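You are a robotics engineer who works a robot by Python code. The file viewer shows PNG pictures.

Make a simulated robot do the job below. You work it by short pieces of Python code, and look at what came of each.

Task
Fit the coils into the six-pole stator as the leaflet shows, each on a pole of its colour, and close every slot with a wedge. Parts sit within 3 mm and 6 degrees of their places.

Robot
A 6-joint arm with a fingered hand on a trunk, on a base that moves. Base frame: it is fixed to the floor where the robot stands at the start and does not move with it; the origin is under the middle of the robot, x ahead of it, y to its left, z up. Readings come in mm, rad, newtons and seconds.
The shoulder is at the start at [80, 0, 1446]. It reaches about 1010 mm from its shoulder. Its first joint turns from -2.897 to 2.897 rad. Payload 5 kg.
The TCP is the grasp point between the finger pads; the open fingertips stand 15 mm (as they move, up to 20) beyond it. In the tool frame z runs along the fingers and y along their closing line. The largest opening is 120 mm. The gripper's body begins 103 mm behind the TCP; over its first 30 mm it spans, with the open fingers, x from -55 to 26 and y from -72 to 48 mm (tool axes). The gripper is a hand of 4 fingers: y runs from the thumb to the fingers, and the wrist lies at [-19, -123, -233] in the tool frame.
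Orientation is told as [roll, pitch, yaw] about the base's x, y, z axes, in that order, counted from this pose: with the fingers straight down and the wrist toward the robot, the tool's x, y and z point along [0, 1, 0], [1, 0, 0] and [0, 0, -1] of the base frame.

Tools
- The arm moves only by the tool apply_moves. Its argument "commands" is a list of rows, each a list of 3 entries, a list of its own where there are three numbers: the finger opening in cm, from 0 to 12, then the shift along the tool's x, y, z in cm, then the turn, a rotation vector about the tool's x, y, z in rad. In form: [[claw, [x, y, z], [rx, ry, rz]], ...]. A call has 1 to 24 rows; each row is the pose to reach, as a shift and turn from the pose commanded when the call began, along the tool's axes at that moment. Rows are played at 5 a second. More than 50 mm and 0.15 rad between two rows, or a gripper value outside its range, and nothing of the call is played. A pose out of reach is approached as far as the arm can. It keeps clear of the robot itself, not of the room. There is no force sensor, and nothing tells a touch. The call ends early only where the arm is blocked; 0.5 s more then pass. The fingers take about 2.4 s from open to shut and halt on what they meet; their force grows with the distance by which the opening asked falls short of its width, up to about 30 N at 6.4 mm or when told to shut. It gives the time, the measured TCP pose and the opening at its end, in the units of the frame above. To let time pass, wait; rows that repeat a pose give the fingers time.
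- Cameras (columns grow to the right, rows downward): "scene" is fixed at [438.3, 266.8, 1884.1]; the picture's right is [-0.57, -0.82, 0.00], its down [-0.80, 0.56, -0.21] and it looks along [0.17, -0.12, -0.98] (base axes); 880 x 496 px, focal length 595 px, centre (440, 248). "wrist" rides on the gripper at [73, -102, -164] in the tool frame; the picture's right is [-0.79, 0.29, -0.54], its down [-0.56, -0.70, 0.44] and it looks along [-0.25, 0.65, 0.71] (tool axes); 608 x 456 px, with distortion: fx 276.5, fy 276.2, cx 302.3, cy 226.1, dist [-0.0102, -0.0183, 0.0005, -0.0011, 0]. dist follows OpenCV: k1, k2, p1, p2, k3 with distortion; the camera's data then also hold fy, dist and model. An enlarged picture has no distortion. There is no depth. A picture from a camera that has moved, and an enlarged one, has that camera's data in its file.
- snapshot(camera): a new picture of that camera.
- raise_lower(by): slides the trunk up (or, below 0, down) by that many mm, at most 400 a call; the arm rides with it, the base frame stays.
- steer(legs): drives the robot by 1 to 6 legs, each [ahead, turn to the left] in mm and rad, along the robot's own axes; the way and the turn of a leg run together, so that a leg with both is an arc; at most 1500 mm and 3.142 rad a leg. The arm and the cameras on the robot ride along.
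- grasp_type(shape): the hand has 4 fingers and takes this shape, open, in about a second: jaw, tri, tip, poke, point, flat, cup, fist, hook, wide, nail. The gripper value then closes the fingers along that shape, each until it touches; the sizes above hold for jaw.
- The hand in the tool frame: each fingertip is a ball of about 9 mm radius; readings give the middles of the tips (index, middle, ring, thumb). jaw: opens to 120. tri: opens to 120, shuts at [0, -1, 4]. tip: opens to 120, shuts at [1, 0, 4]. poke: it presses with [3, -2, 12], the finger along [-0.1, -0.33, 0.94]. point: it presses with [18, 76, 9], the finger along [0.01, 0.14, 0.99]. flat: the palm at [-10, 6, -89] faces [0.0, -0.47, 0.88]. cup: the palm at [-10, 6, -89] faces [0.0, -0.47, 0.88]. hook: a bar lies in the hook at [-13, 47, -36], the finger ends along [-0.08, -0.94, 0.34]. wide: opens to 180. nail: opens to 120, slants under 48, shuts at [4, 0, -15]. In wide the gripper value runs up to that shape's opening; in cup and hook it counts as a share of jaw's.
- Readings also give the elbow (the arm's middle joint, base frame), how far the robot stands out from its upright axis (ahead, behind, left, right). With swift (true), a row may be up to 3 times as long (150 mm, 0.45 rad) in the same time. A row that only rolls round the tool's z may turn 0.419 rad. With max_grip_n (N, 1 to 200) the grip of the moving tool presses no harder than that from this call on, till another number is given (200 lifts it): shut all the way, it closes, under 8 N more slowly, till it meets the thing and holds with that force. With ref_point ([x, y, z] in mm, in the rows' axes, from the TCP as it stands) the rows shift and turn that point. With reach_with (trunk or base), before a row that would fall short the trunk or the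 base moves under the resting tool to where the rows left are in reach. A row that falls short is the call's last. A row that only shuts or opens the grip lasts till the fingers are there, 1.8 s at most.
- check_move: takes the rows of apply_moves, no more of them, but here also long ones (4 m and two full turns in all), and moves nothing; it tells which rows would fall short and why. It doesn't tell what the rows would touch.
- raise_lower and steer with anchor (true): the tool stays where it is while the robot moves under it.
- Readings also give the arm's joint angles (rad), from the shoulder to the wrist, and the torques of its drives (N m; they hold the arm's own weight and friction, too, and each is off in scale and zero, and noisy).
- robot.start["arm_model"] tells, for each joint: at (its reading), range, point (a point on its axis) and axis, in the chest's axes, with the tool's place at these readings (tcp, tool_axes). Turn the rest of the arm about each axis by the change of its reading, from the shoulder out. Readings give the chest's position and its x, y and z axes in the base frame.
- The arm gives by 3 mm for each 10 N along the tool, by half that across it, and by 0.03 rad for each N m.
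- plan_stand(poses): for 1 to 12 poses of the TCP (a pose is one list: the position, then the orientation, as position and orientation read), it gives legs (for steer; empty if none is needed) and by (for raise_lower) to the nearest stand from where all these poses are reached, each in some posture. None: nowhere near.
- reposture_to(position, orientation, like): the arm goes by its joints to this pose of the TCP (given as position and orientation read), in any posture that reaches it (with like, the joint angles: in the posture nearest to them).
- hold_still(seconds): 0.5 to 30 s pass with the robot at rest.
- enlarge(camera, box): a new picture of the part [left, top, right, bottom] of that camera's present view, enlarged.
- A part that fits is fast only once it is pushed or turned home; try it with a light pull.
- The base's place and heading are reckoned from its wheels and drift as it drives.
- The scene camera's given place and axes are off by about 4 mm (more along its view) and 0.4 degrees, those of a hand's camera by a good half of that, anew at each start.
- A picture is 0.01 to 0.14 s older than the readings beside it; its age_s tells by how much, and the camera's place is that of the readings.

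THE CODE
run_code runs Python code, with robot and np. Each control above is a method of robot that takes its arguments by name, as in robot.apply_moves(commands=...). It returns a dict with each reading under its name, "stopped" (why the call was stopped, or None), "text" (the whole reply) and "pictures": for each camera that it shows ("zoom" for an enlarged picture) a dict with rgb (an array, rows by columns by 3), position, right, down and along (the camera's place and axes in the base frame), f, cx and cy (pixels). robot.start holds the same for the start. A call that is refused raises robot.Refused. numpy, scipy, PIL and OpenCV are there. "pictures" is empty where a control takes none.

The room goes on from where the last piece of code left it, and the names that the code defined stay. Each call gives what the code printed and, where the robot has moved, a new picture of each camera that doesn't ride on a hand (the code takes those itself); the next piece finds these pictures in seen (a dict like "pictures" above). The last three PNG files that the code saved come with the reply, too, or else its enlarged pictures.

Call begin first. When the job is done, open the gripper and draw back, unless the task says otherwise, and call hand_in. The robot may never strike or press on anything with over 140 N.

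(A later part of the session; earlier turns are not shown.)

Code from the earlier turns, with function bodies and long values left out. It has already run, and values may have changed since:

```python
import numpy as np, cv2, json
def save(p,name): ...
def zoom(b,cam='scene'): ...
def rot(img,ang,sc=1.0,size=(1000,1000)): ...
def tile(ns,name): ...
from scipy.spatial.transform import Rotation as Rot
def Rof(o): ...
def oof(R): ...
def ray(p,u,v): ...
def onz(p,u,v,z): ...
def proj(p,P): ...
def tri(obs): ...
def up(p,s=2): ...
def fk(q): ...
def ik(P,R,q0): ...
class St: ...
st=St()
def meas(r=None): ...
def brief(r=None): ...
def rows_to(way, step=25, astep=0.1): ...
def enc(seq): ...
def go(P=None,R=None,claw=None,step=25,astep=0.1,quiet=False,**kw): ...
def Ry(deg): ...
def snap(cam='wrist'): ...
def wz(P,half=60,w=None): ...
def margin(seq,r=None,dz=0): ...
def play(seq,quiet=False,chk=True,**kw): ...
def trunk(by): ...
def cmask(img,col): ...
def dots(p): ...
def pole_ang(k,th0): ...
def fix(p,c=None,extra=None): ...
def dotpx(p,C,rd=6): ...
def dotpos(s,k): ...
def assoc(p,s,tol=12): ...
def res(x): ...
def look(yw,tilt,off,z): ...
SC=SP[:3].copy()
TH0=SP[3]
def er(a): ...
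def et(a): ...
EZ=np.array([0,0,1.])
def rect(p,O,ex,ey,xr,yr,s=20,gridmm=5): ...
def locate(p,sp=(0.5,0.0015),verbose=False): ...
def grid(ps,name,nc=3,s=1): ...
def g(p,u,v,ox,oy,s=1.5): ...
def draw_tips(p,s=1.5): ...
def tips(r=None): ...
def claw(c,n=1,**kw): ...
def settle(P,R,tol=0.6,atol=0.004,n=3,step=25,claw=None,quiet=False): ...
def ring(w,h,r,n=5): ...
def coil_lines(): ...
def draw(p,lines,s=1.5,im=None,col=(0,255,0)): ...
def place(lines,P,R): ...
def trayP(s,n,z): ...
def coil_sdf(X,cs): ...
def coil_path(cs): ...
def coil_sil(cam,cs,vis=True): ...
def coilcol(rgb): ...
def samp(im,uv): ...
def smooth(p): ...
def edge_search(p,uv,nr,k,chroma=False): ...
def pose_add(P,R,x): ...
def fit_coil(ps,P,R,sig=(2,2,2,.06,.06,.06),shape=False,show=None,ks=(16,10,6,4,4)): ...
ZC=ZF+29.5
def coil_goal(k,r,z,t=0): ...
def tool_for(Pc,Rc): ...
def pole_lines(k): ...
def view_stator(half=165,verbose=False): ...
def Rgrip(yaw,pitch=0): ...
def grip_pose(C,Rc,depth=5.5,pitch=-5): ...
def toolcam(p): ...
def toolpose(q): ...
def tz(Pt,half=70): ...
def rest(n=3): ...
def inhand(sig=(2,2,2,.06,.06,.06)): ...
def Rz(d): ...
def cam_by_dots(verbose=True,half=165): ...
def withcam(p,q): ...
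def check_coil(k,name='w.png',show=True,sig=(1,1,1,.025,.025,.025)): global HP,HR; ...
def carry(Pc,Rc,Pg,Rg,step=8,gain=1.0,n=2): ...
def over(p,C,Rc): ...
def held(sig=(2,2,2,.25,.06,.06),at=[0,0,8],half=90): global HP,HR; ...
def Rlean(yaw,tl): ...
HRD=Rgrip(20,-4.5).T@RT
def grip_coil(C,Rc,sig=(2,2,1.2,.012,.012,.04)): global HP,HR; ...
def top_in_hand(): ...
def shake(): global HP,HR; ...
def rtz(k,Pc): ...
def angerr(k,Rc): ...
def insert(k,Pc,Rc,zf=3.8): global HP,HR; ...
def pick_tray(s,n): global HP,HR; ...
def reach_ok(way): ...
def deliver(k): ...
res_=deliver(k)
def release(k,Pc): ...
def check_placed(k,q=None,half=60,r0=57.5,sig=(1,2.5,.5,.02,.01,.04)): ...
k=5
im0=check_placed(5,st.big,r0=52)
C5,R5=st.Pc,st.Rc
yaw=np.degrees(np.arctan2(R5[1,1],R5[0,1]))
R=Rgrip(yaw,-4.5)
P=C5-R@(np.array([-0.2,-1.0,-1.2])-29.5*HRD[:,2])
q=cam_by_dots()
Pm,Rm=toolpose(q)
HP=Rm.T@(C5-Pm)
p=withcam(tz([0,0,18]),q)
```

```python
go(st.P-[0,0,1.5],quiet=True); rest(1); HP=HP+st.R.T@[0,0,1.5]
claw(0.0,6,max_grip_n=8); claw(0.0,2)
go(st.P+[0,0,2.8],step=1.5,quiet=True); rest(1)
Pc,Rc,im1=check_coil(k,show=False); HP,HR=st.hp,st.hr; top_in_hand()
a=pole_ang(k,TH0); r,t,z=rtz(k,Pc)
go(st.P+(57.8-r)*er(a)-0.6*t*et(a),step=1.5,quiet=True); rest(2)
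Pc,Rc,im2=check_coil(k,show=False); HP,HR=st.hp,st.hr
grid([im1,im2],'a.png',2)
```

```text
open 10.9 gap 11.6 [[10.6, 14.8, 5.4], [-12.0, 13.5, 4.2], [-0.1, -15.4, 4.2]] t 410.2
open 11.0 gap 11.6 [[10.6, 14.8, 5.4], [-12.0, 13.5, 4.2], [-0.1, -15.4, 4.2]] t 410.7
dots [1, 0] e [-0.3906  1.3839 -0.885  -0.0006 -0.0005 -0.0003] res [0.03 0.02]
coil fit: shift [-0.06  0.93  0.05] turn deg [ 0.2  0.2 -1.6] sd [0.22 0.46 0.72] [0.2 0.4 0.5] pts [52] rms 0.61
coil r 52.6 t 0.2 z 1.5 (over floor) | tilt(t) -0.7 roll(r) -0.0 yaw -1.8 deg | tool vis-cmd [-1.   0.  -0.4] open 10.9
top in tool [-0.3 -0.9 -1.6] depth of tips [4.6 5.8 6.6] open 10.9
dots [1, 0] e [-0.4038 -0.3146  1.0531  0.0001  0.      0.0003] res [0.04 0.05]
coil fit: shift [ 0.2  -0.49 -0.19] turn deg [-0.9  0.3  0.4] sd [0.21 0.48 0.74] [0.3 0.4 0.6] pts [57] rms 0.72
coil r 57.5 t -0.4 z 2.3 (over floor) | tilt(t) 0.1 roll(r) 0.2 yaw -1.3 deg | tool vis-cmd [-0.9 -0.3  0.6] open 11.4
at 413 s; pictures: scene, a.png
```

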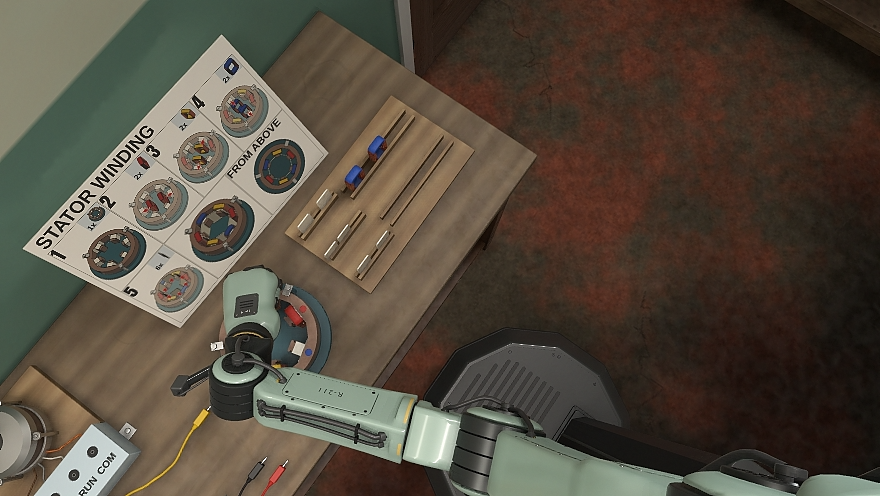

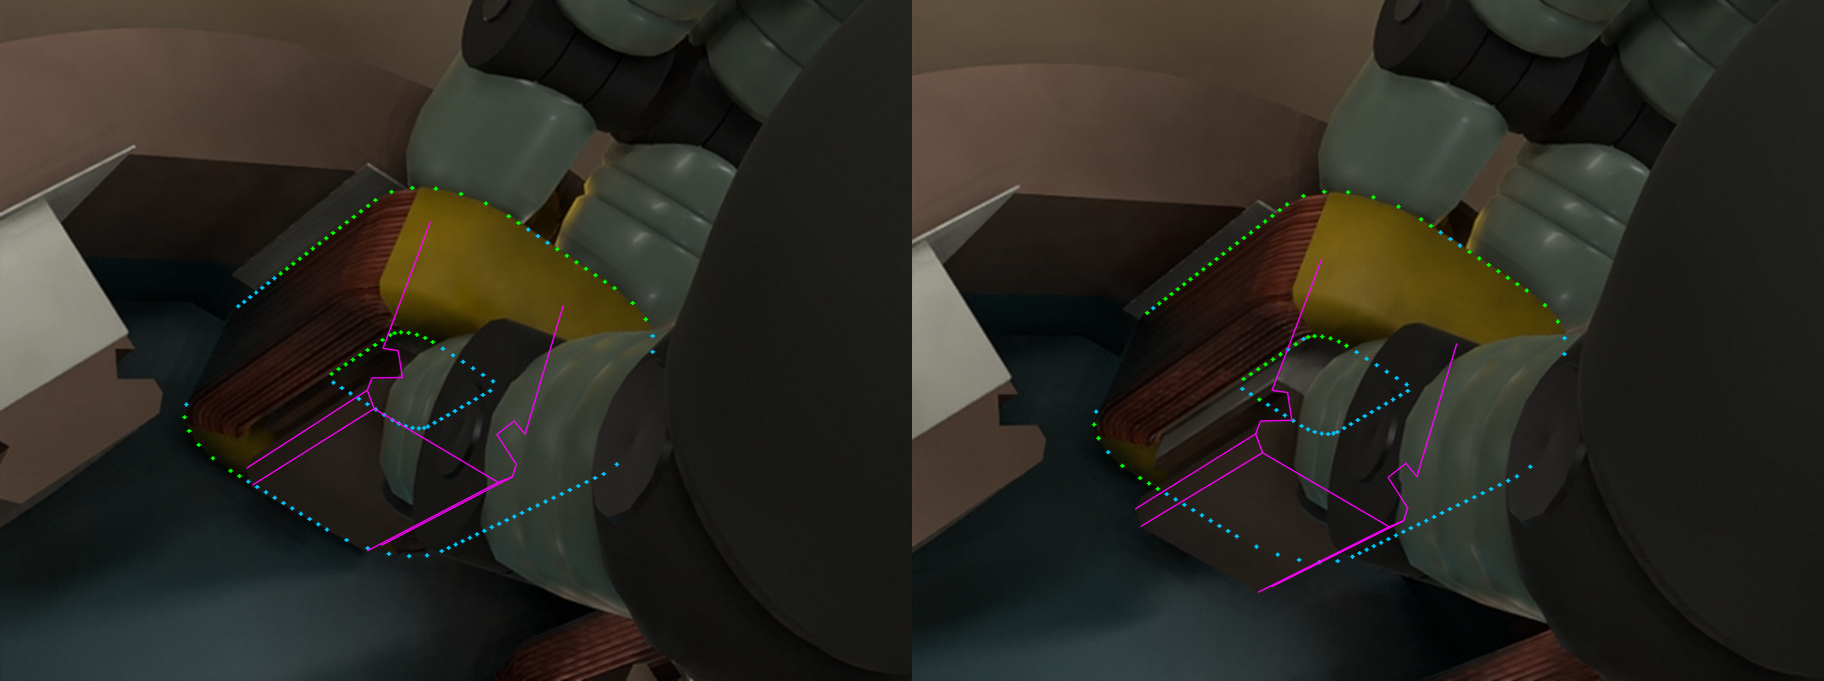

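```python
release(k,Pc); grid([check_placed(5,st.big)],'a.png',1)
```

```text
open 11.8 gap 12.8 [[11.5, 13.9, 4.0], [-10.6, 14.0, 4.5], [-0.7, -16.9, 3.4]] t 415.6
open 16.4 gap 17.4 [[11.3, 15.1, 4.0], [-10.7, 17.3, 4.4], [-0.6, -19.2, 3.1]] t 417.2
open 25.3 gap 26.0 [[11.4, 21.7, 5.4], [-10.9, 21.8, 5.2], [0.5, -22.3, 2.8]] t 418.6
dots [1, 2, 3, 0] e [ 0.0941  0.3727  0.6407 -0.001   0.0014  0.0006] res [0.08 0.24 0.15 0.09]
coil fit: shift [-0.39 -0.14  0.09] turn deg [ 0.4 -0.3 -0.2] sd [0.11 0.28 0.42] [0.2 0.4 0.4] pts [66] rms 0.61
pole 5 coil r 57.4 t 0.4 z 0.1 | tilt -0.4 roll -0.3 yaw -0.2
at 423 s; pictures: scene, w.png, a.png
```

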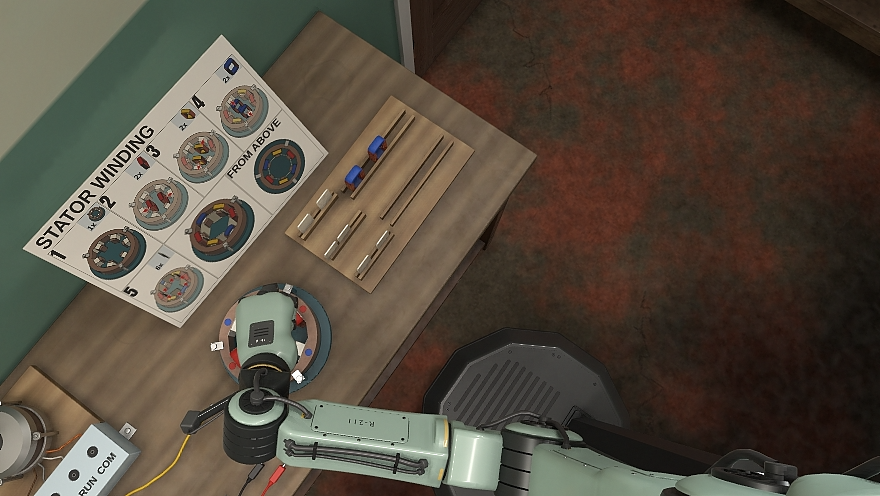

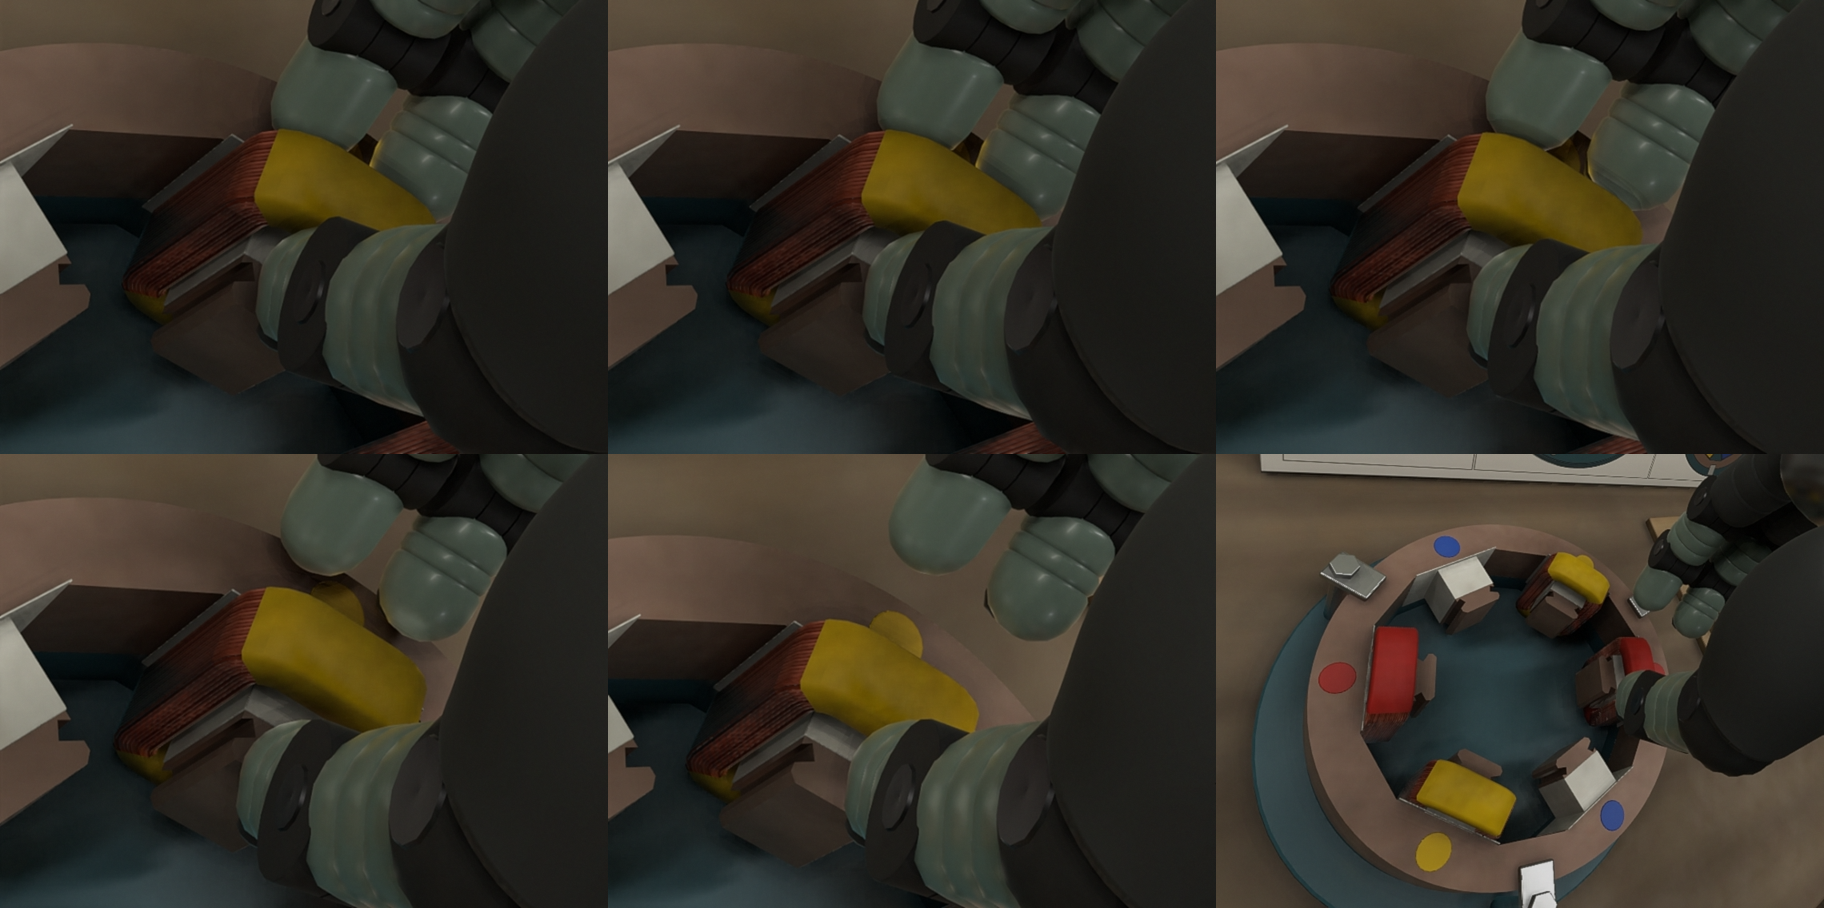

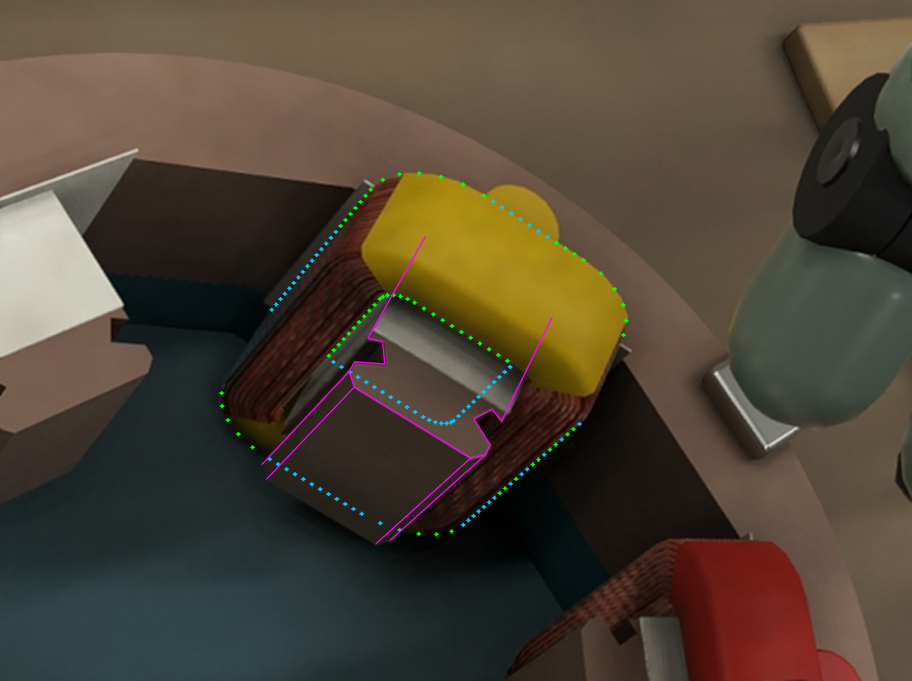

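```python
d=pick_tray(30,103)
```

```text
coil fit: shift [0.88 1.52 0.24] turn deg [ 0.7 -0.1 -0.4] sd [0.16 0.31 0.52] [0.2 0.3 0.4] pts [67] rms 0.51
tray s,n 30.877199873541986 104.523739831259
coil fit: shift [-0.63 -0.46  0.06] turn deg [ 0.  -0.1 -1.1] sd [0.2  0.37 0.54] [0.2 0.3 0.5] pts [62] rms 0.61
 head off in tool [-0.1 -0.9  4.1]
coil fit: shift [-0.1  -0.73 -0.81] turn deg [ 0.2 -0.2 -1. ] sd [0.18 0.33 0.49] [0.2 0.3 0.4] pts [69] rms 0.61
 head off in tool [ 0.9 -0.6  0.2]
coil fit: shift [ 0.12 -0.42 -0.1 ] turn deg [ 0.1 -0.2 -1.4] sd [0.19 0.34 0.49] [0.2 0.3 0.4] pts [66] rms 0.58
 head off in tool [-0.5  0.9  0.6]
open 10.3 gap 10.8 [[10.4, 11.2, 4.6], [-11.9, 11.6, 4.4], [-0.1, -17.4, 3.0]] t 435.0
open 9.3 gap 10.8 [[10.4, 11.2, 4.6], [-11.9, 11.6, 4.4], [-0.1, -17.4, 3.0]] t 435.5
coil fit: shift [ 0.48 -1.13 -0.28] turn deg [ 0.  -1.   1.5] sd [0.31 0.73 1.11] [0.3 0.3 0.7] pts [67] rms 0.64
open 9.2 gap 11.1 [[10.4, 11.2, 4.6], [-11.9, 11.6, 4.4], [0.2, -17.7, 3.7]] t 436.9
top in tool [-0.7 -1.4 -2.2] depth of tips [5.8 6.  7. ] open 9.2
coil fit: shift [ 0.28  0.1  -0.16] turn deg [ 0.3 -0.7  0.2] sd [0.31 0.7  1.1 ] [0.3 0.3 0.7] pts [68] rms 0.64
open 9.3 gap 11.6 [[10.4, 11.2, 4.6], [-10.7, 12.7, 4.0], [0.2, -17.7, 3.7]] t 439.3
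top in tool [-0.6 -1.5 -2.1] depth of tips [5.5 5.6 6.7] open 9.3
at 439 s; pictures: scene, w.png
```

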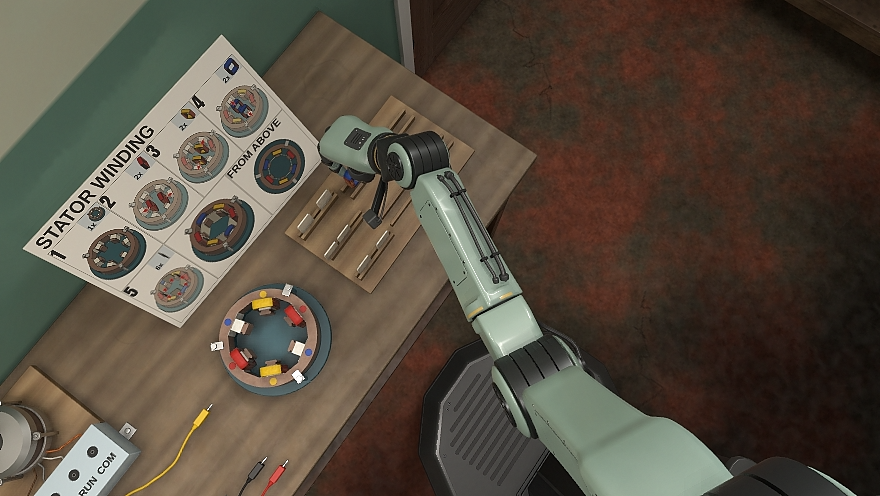

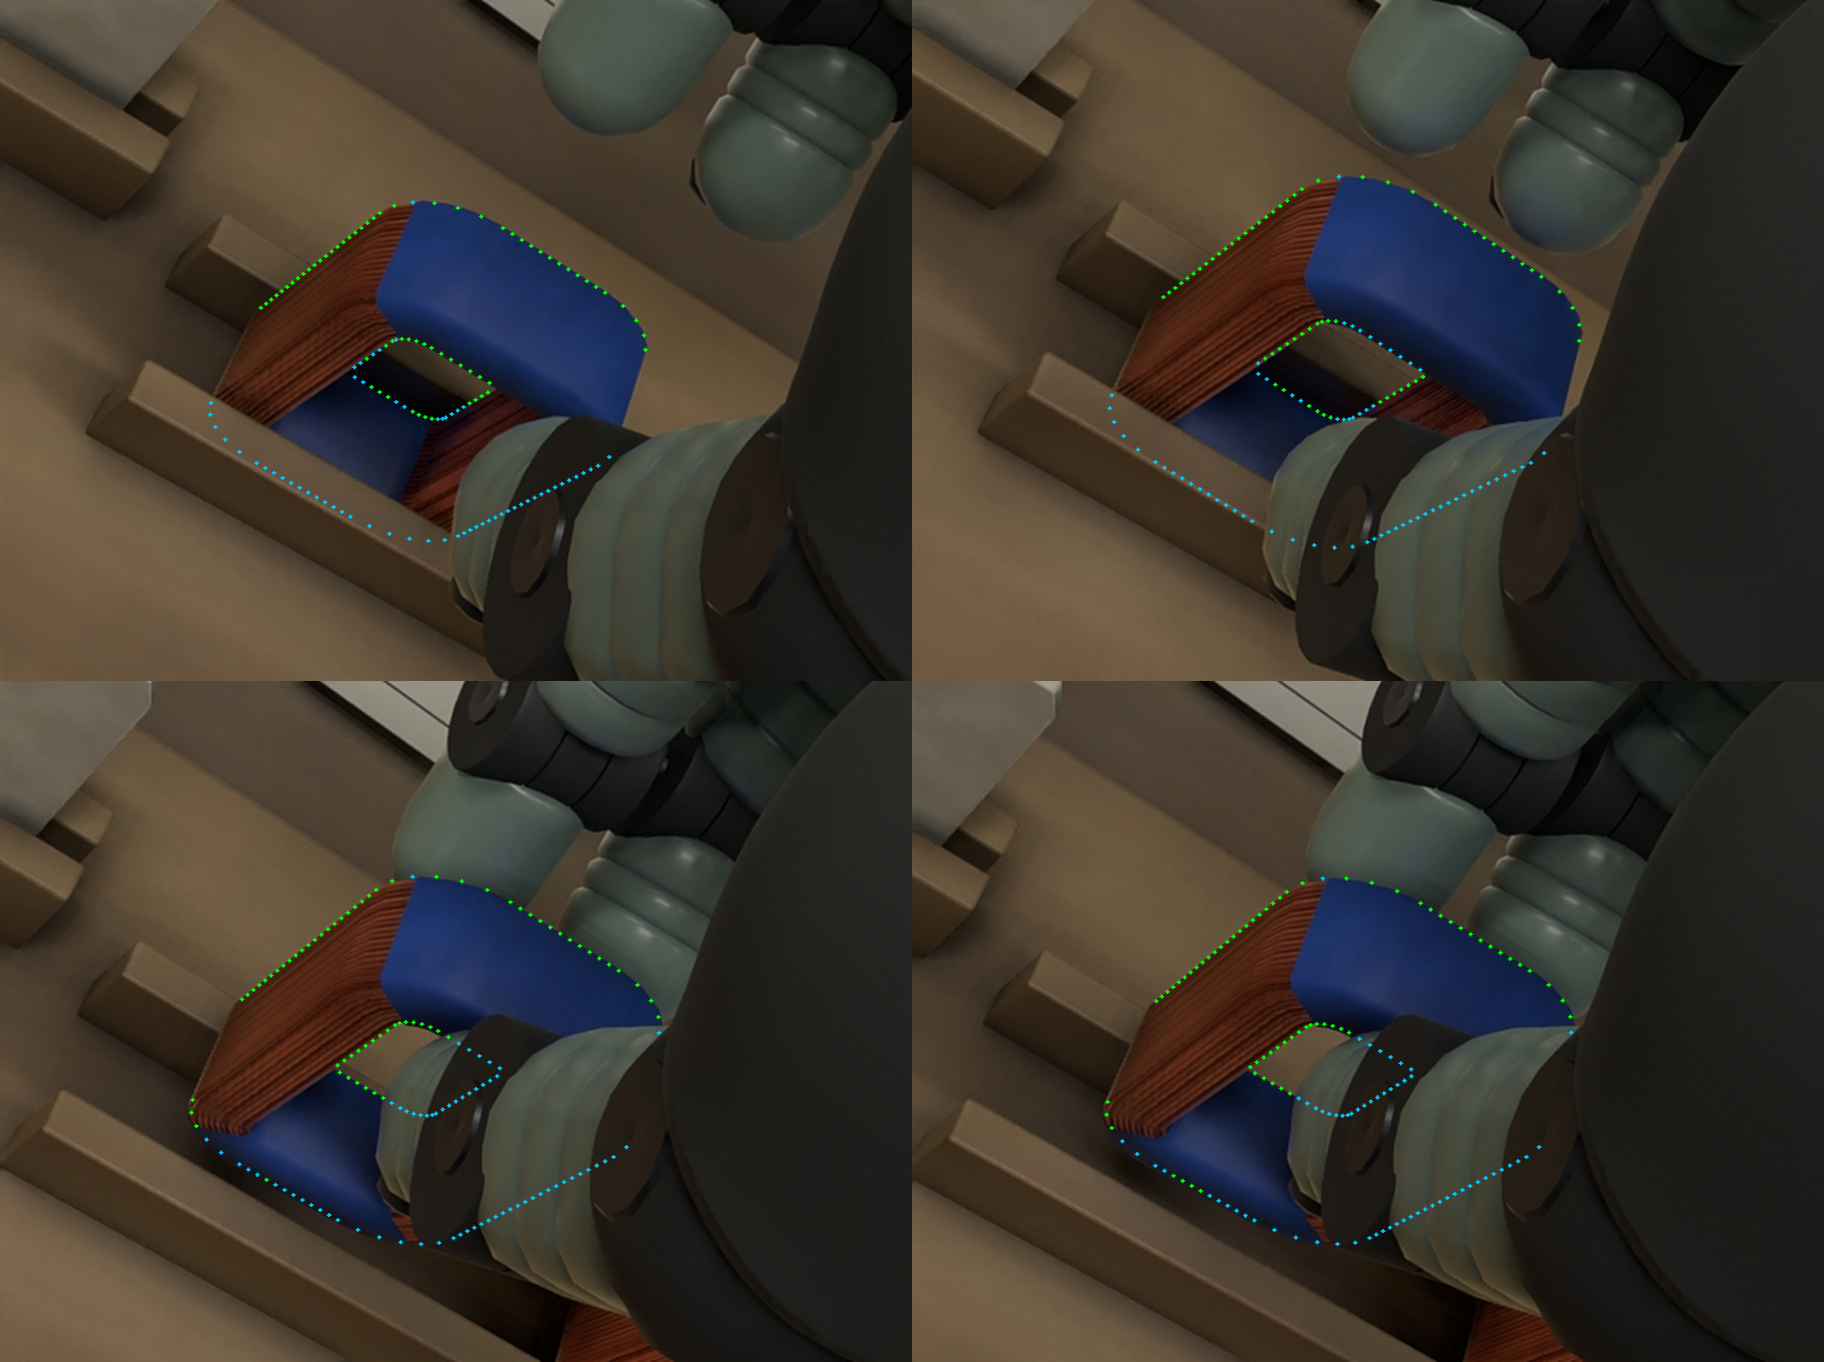

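```python
def coilcol(rgb):
    hsv=cv2.cvtColor(np.clip(rgb,0,255).astype(np.uint8).reshape(-1,1,3),cv2.COLOR_RGB2HSV)[:,0].astype(int)
    H,S=hsv[:,0],hsv[:,1]
    return ((S>135)&((H<13)|(H>165)))|((S>170)&(H<33))|((S>95)&(H>106)&(H<132))
HP,HR,_=inhand(sig=(1,1,1,.02,.02,.02))
k=0; res_=deliver(k)
```

```text
coil fit: shift [-0.13 -0.31  0.31] turn deg [-0.2  0.  -0.1] sd [0.18 0.4  0.65] [0.2 0.3 0.5] pts [70] rms 0.63
open 9.3 gap 11.6 [[10.4, 11.2, 4.6], [-10.7, 12.7, 4.0], [0.2, -17.7, 3.7]] t 439.3
open 9.3 gap 11.5 [[10.4, 11.2, 4.6], [-11.8, 12.4, 4.0], [0.2, -17.7, 3.7]] t 444.5
dots [1, 2] e [ 0.2654 -0.1879  0.9239 -0.0002  0.0009  0.0006] res [0.14 0.11]
coil fit: shift [-0.08 -0.58  0.47] turn deg [-0.6  1.6  2.7] sd [0.19 0.39 0.65] [0.2 0.4 0.4] pts [76] rms 0.80
coil r 27.7 t 0.6 z 48.8 (over floor) | tilt(t) 0.4 roll(r) 2.0 yaw 3.2 deg | tool vis-cmd [-0.9 -0.3  0.3] open 9.7
dots [1, 2] e [-0.6699  0.1285 -1.3069  0.0001 -0.0007 -0.0001] res [0.06 0.04]
coil fit: shift [-0.31 -0.3   0.34] turn deg [ 0.5 -0.4  1.1] sd [0.31 0.38 0.63] [0.2 0.7 0.4] pts [54] rms 0.55
coil r 28.4 t -0.4 z 3.8 (over floor) | tilt(t) -0.4 roll(r) -0.5 yaw 0.9 deg | tool vis-cmd [-1.1 -1.1 -0. ] open 8.7
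dots [1, 2] e [ 0.1146 -0.1869  0.0445  0.0002  0.0001 -0.    ] res [0.01 0.01]
coil fit: shift [-0.22  0.26  0.16] turn deg [ 0.9 -0.7 -0.9] sd [0.36 0.38 0.65] [0.2 0.8 0.4] pts [47] rms 0.47
coil r 38.9 t 0.7 z 4.7 (over floor) | tilt(t) -1.2 roll(r) -1.3 yaw -0.0 deg | tool vis-cmd [-0.9 -0.2  0.7] open 8.0
dots [1, 2] e [ 0.1546 -0.1761 -0.6227  0.0005 -0.0004 -0.0004] res [0.09 0.06]
coil fit: shift [-0.12  0.05 -0.14] turn deg [-0.1  0.5 -0.3] sd [0.28 0.39 0.68] [0.2 0.7 0.4] pts [50] rms 0.41
coil r 48.0 t 0.3 z 3.2 (over floor) | tilt(t) -1.3 roll(r) -0.8 yaw -0.3 deg | tool vis-cmd [-0.9 -0.4 -0.1] open 8.0
dots [1, 2] e [-0.7019 -1.1066  0.1313  0.0003 -0.0002  0.0006] res [0.02 0.03]
coil fit: shift [-0.18  0.03 -0.05] turn deg [-0.1  0.5  0.4] sd [0.21 0.4  0.66] [0.2 0.4 0.6] pts [50] rms 0.42
coil r 56.9 t 0.1 z 4.0 (over floor) | tilt(t) -1.2 roll(r) -0.2 yaw 0.1 deg | tool vis-cmd [-1.3 -1.   0.4] open 8.0
at 454 s; pictures: scene, w.png
```

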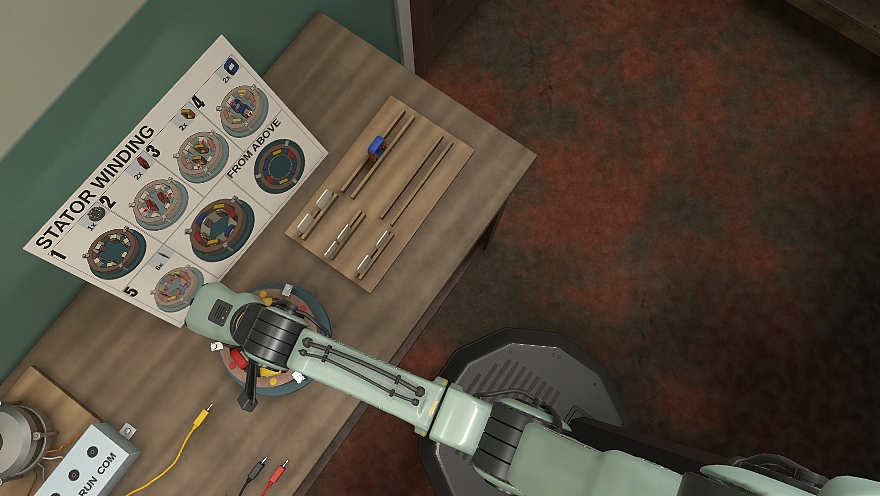

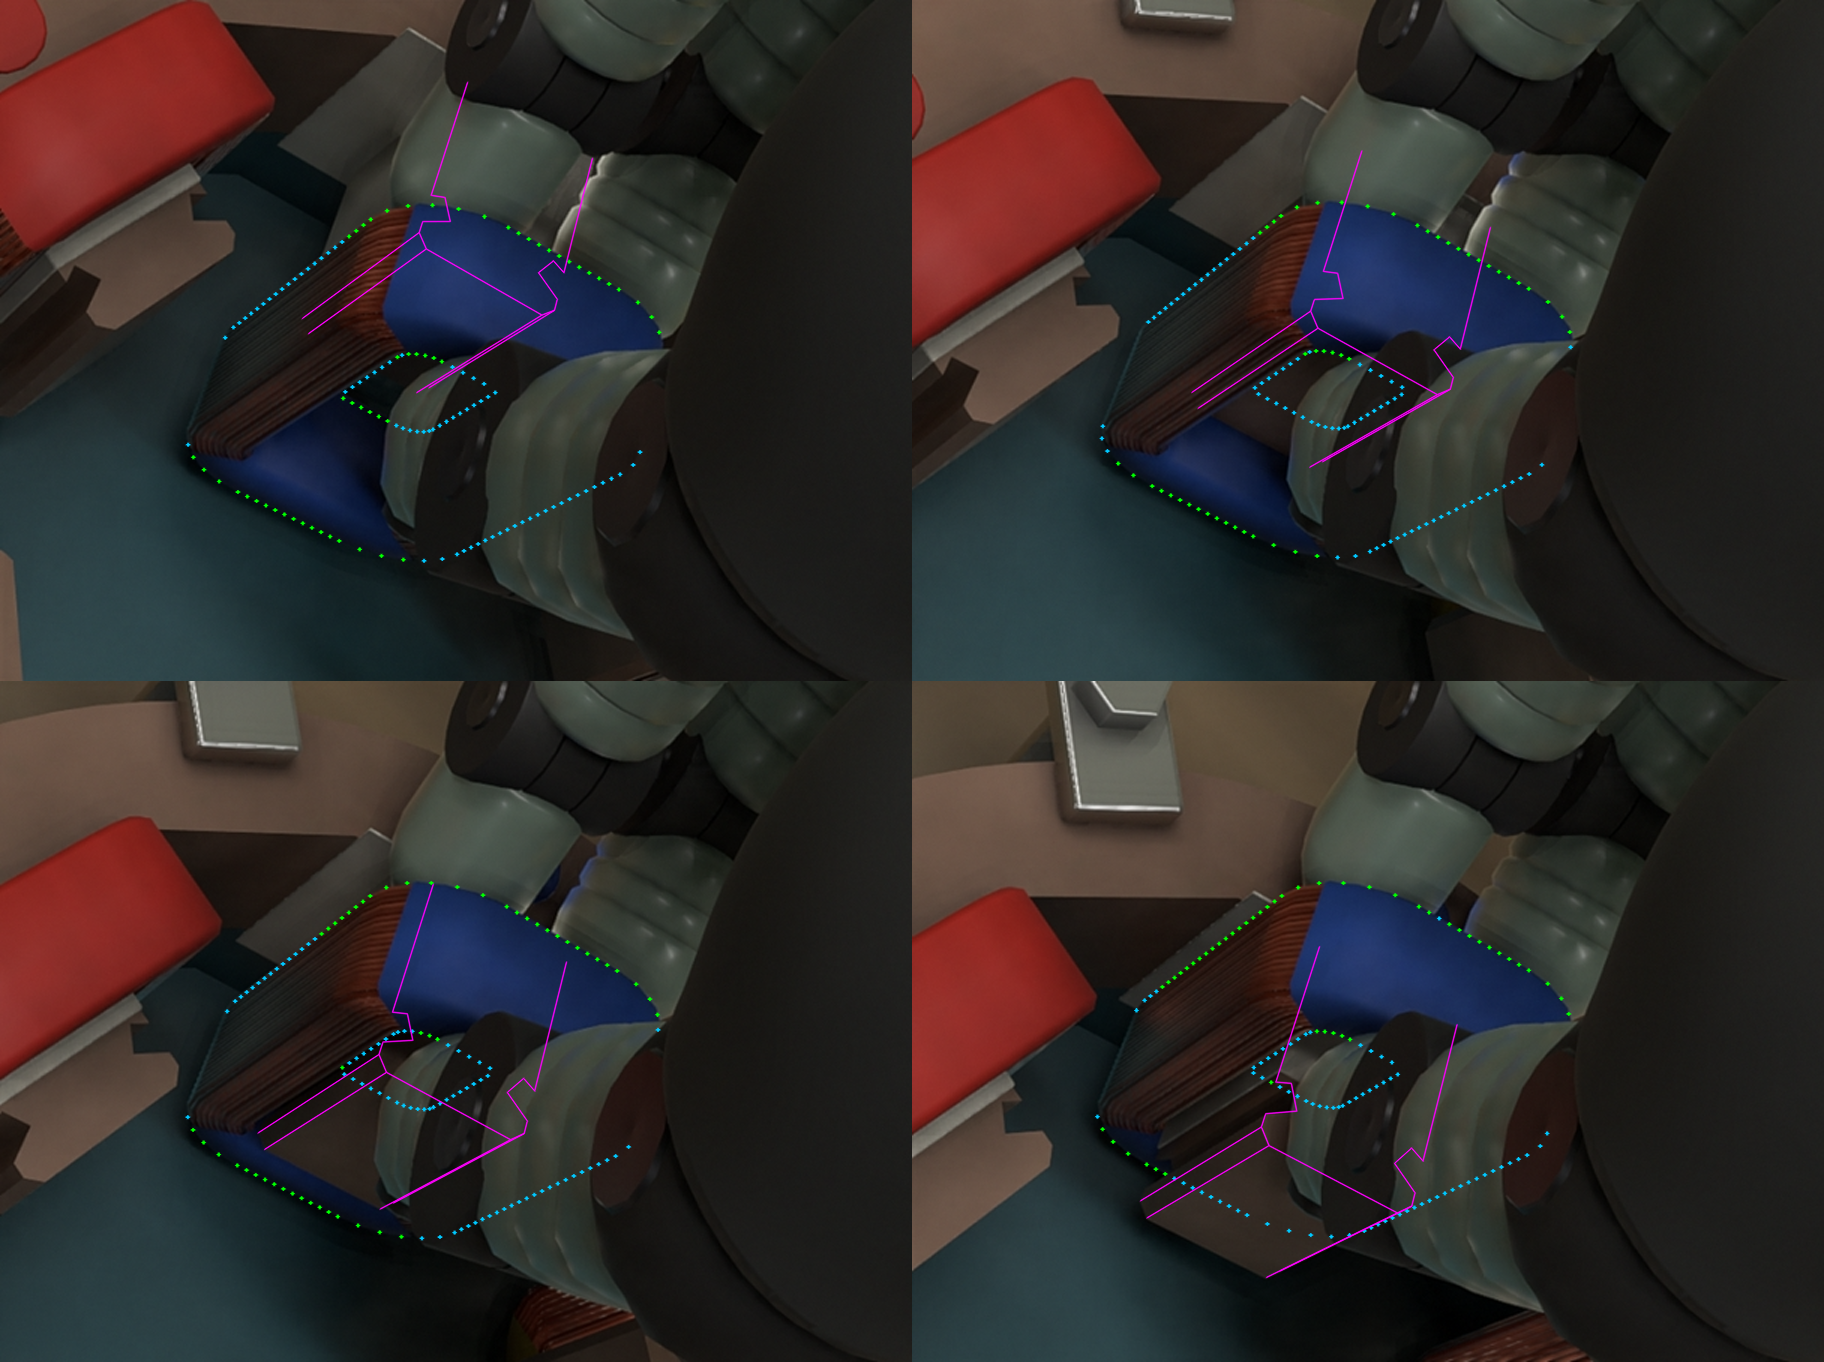

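```python
release(k,res_[0]); grid([check_placed(0,st.big)],'a.png',1)
```

```text
open 8.5 gap 13.0 [[10.7, 10.9, 4.3], [-10.8, 12.4, 4.8], [0.3, -19.4, 3.6]] t 456.9
open 19.9 gap 18.7 [[10.8, 16.0, 4.3], [-11.6, 17.1, 4.2], [0.3, -20.1, 3.3]] t 459.2
open 25.9 gap 28.7 [[10.7, 22.3, 5.2], [-10.2, 21.7, 4.9], [-0.9, -24.7, 4.2]] t 460.5
dots [2, 3] e [ 0.5428  0.2693 -0.3255 -0.0004  0.0003 -0.0001] res [0.04 0.05]
coil fit: shift [-0.85 -1.53 -0.17] turn deg [ 0.3 -0.3 -0.5] sd [0.15 0.29 0.44] [0.2 0.4 0.5] pts [56] rms 0.73
pole 0 coil r 56.0 t 0.8 z -0.2 | tilt -0.3 roll -0.3 yaw -0.5
at 465 s; pictures: scene, w.png, a.png
```

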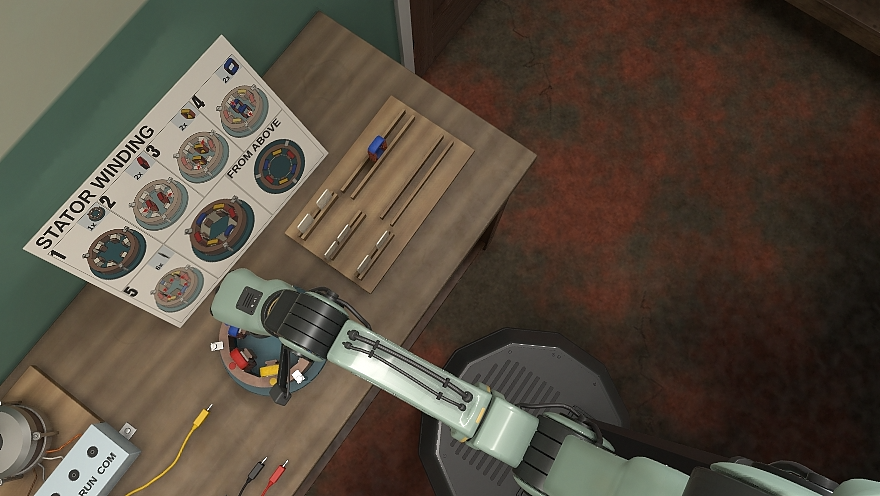

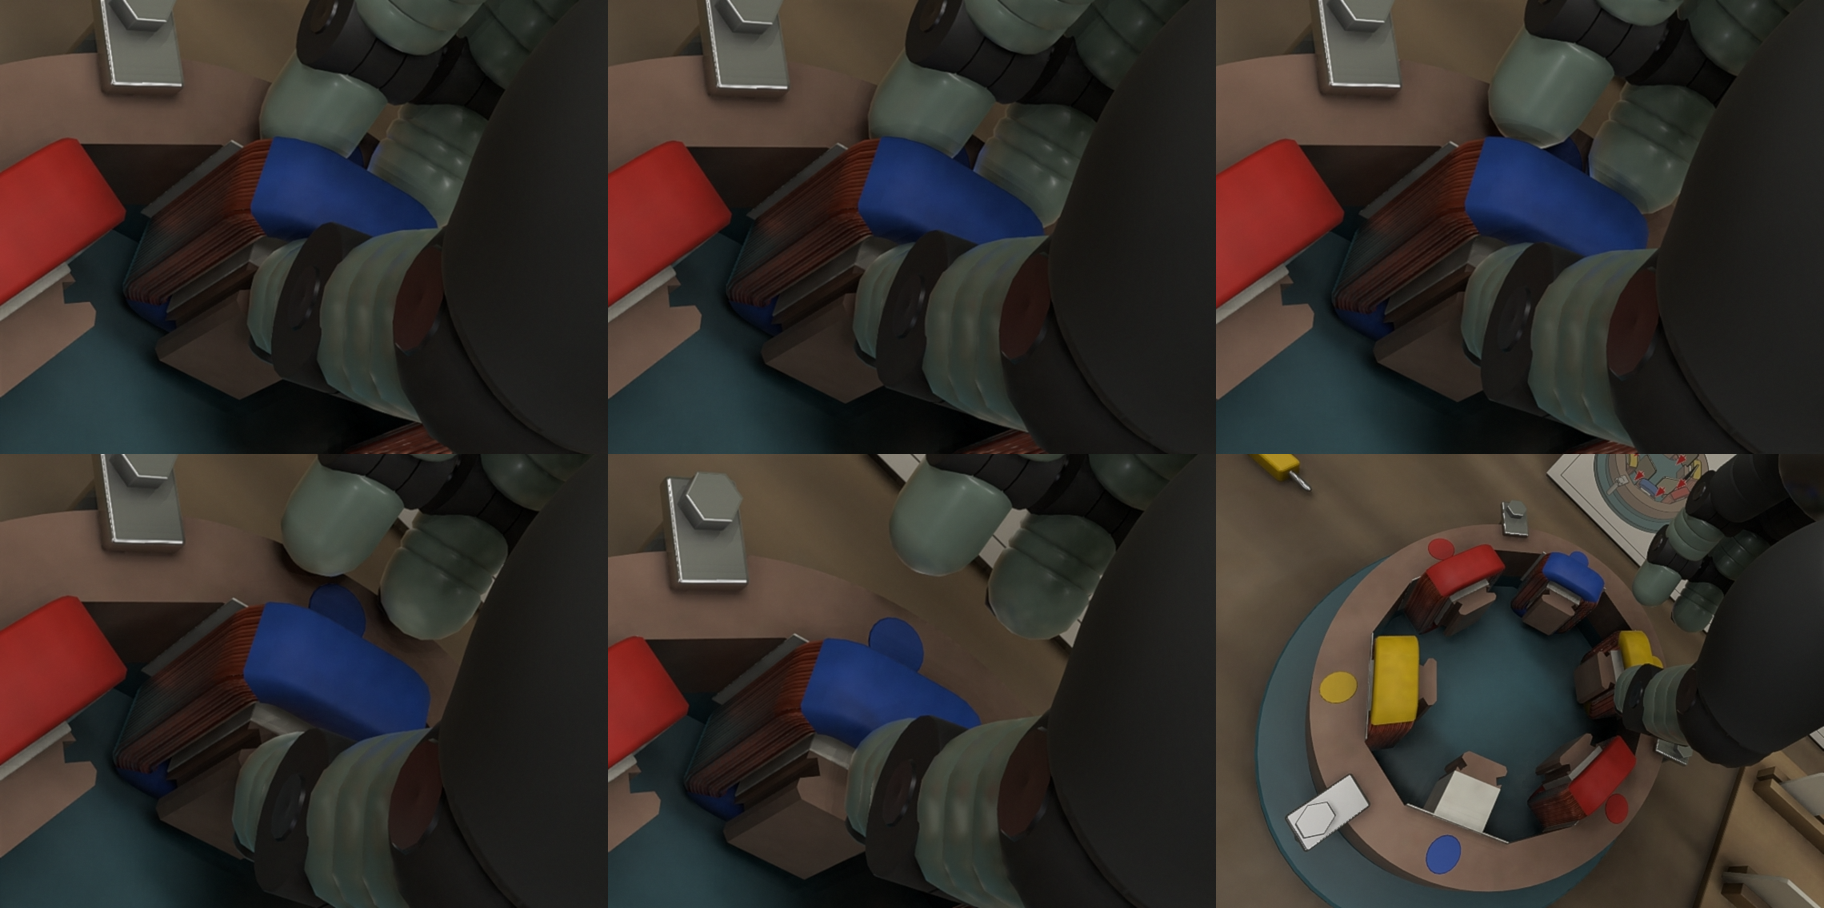

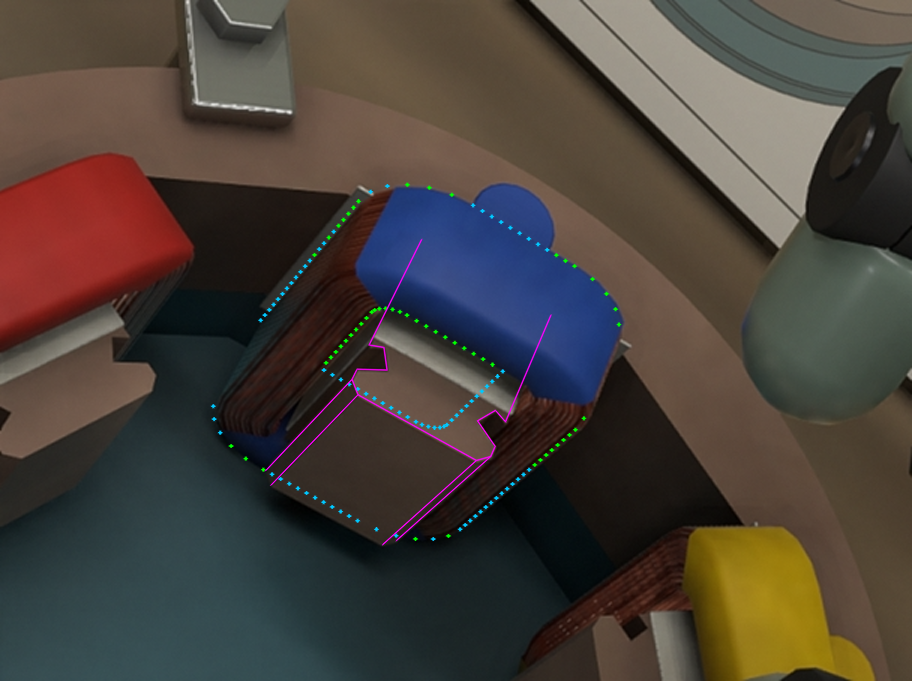

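```python
def reseat(k,C5,R5):
    global HP,HR
    yaw=np.degrees(np.arctan2(R5[1,1],R5[0,1])); R=Rgrip(yaw,-4.5); P=C5-R@(np.array([-0.2,-0.6,-1.2])-29.5*HRD[:,2])
    go(P+[0,0,28],R,claw=2.6,step=15,quiet=True); go(P+[0,0,5],R,step=5,quiet=True); rest(2)
    for it in range(3):
        q=cam_by_dots(); Pm,Rm=toolpose(q); print((P-Pm).round(1))
        if np.abs(P-Pm).max()<0.7: break
        go(st.P+(P-Pm),step=2.5,quiet=True); rest(2)
    q=cam_by_dots(); Pm,Rm=toolpose(q); HP=Rm.T@(C5-Pm); HR=Rm.T@R5
    claw(0.0,6,max_grip_n=8); claw(0.0,2)
    go(st.P+[0,0,2.5],step=1.5,quiet=True); rest(1)
    Pc,Rc,im1=check_coil(k,show=False); HP,HR=st.hp,st.hr; top_in_hand()
    a=pole_ang(k,TH0); r,t,z=rtz(k,Pc)
    go(st.P+(57.8-r)*er(a)-0.7*t*et(a),step=1.5,quiet=True); rest(2)
    Pc,Rc,im2=check_coil(k,show=False); HP,HR=st.hp,st.hr
    release(k,Pc)
reseat(0,st.Pc,st.Rc); grid([check_placed(0,st.big)],'a.png',1)
```

```text
dots [1, 2] e [ 0.4331 -0.0633  0.2138 -0.0002  0.0006  0.0003] res [0.06 0.04]
[ 1.4 -0.2 -5.5]
dots [1, 2] e [ 0.8433  0.4893  0.4915  0.0002  0.0001 -0.0008] res [0.06 0.06]
[-1.5  0.5  0.6]
dots [1, 2] e [ 0.0502  1.0752 -0.3044 -0.0005 -0.0001 -0.0002] res [0.01 0.01]
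[ 0.7  0.  -0.3]
dots [1, 2] e [ 0.0331  1.0917 -0.2764 -0.0006 -0.0001 -0.0002] res [0.01 0.01]
open 10.2 gap 11.5 [[12.4, 12.6, 5.0], [-10.5, 14.8, 5.2], [-0.3, -15.8, 2.7]] t 472.5
open 10.4 gap 10.9 [[12.4, 12.6, 5.0], [-10.8, 13.6, 4.1], [-0.3, -15.8, 2.7]] t 473.0
dots [1, 2] e [-0.9917  0.0642  0.9599 -0.0001 -0.0003  0.0001] res [0.07 0.04]
coil fit: shift [ 0.53 -0.58 -0.58] turn deg [-0.5  0.7 -1.1] sd [0.23 0.49 0.75] [0.3 0.4 0.6] pts [46] rms 0.61
coil r 55.7 t 0.1 z 1.8 (over floor) | tilt(t) 0.2 roll(r) 0.4 yaw -1.5 deg | tool vis-cmd [-0.2 -0.3  0.2] open 10.4
top in tool [-1.3 -0.6 -0.3] depth of tips [4.2 3.2 4.3] open 10.4
dots [1, 2] e [-0.7076  0.1953  0.7564 -0.0002 -0.0001  0.0002] res [0.07 0.04]
coil fit: shift [ 0.3  -0.13 -0.27] turn deg [-0.6 -0.3 -0.6] sd [0.23 0.51 0.76] [0.3 0.4 0.6] pts [45] rms 0.54
coil r 57.6 t -0.0 z 1.3 (over floor) | tilt(t) 0.8 roll(r) 0.2 yaw -2.1 deg | tool vis-cmd [-0.4 -0.2 -0. ] open 10.4
open 9.4 gap 12.1 [[12.4, 12.6, 5.0], [-10.5, 14.2, 5.5], [1.1, -16.7, 3.5]] t 477.5
open 17.0 gap 18.5 [[10.4, 17.1, 3.5], [-11.4, 17.3, 5.0], [0.7, -19.3, 4.5]] t 479.5
open 24.3 gap 26.6 [[10.9, 21.7, 5.0], [-10.9, 21.9, 4.9], [-0.2, -22.8, 4.0]] t 480.9
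dots [2, 3] e [ 0.394   0.8853  0.1226 -0.0004  0.0003 -0.0006] res [0.04 0.02]
coil fit: shift [-0.65 -0.18 -0.16] turn deg [ 0.3 -0.2  0.2] sd [0.14 0.3  0.44] [0.3 0.4 0.5] pts [57] rms 0.75
pole 0 coil r 57.3 t 0.6 z -0.2 | tilt -0.3 roll -0.2 yaw 0.2
at 485 s; pictures: scene, w.png, a.png
```

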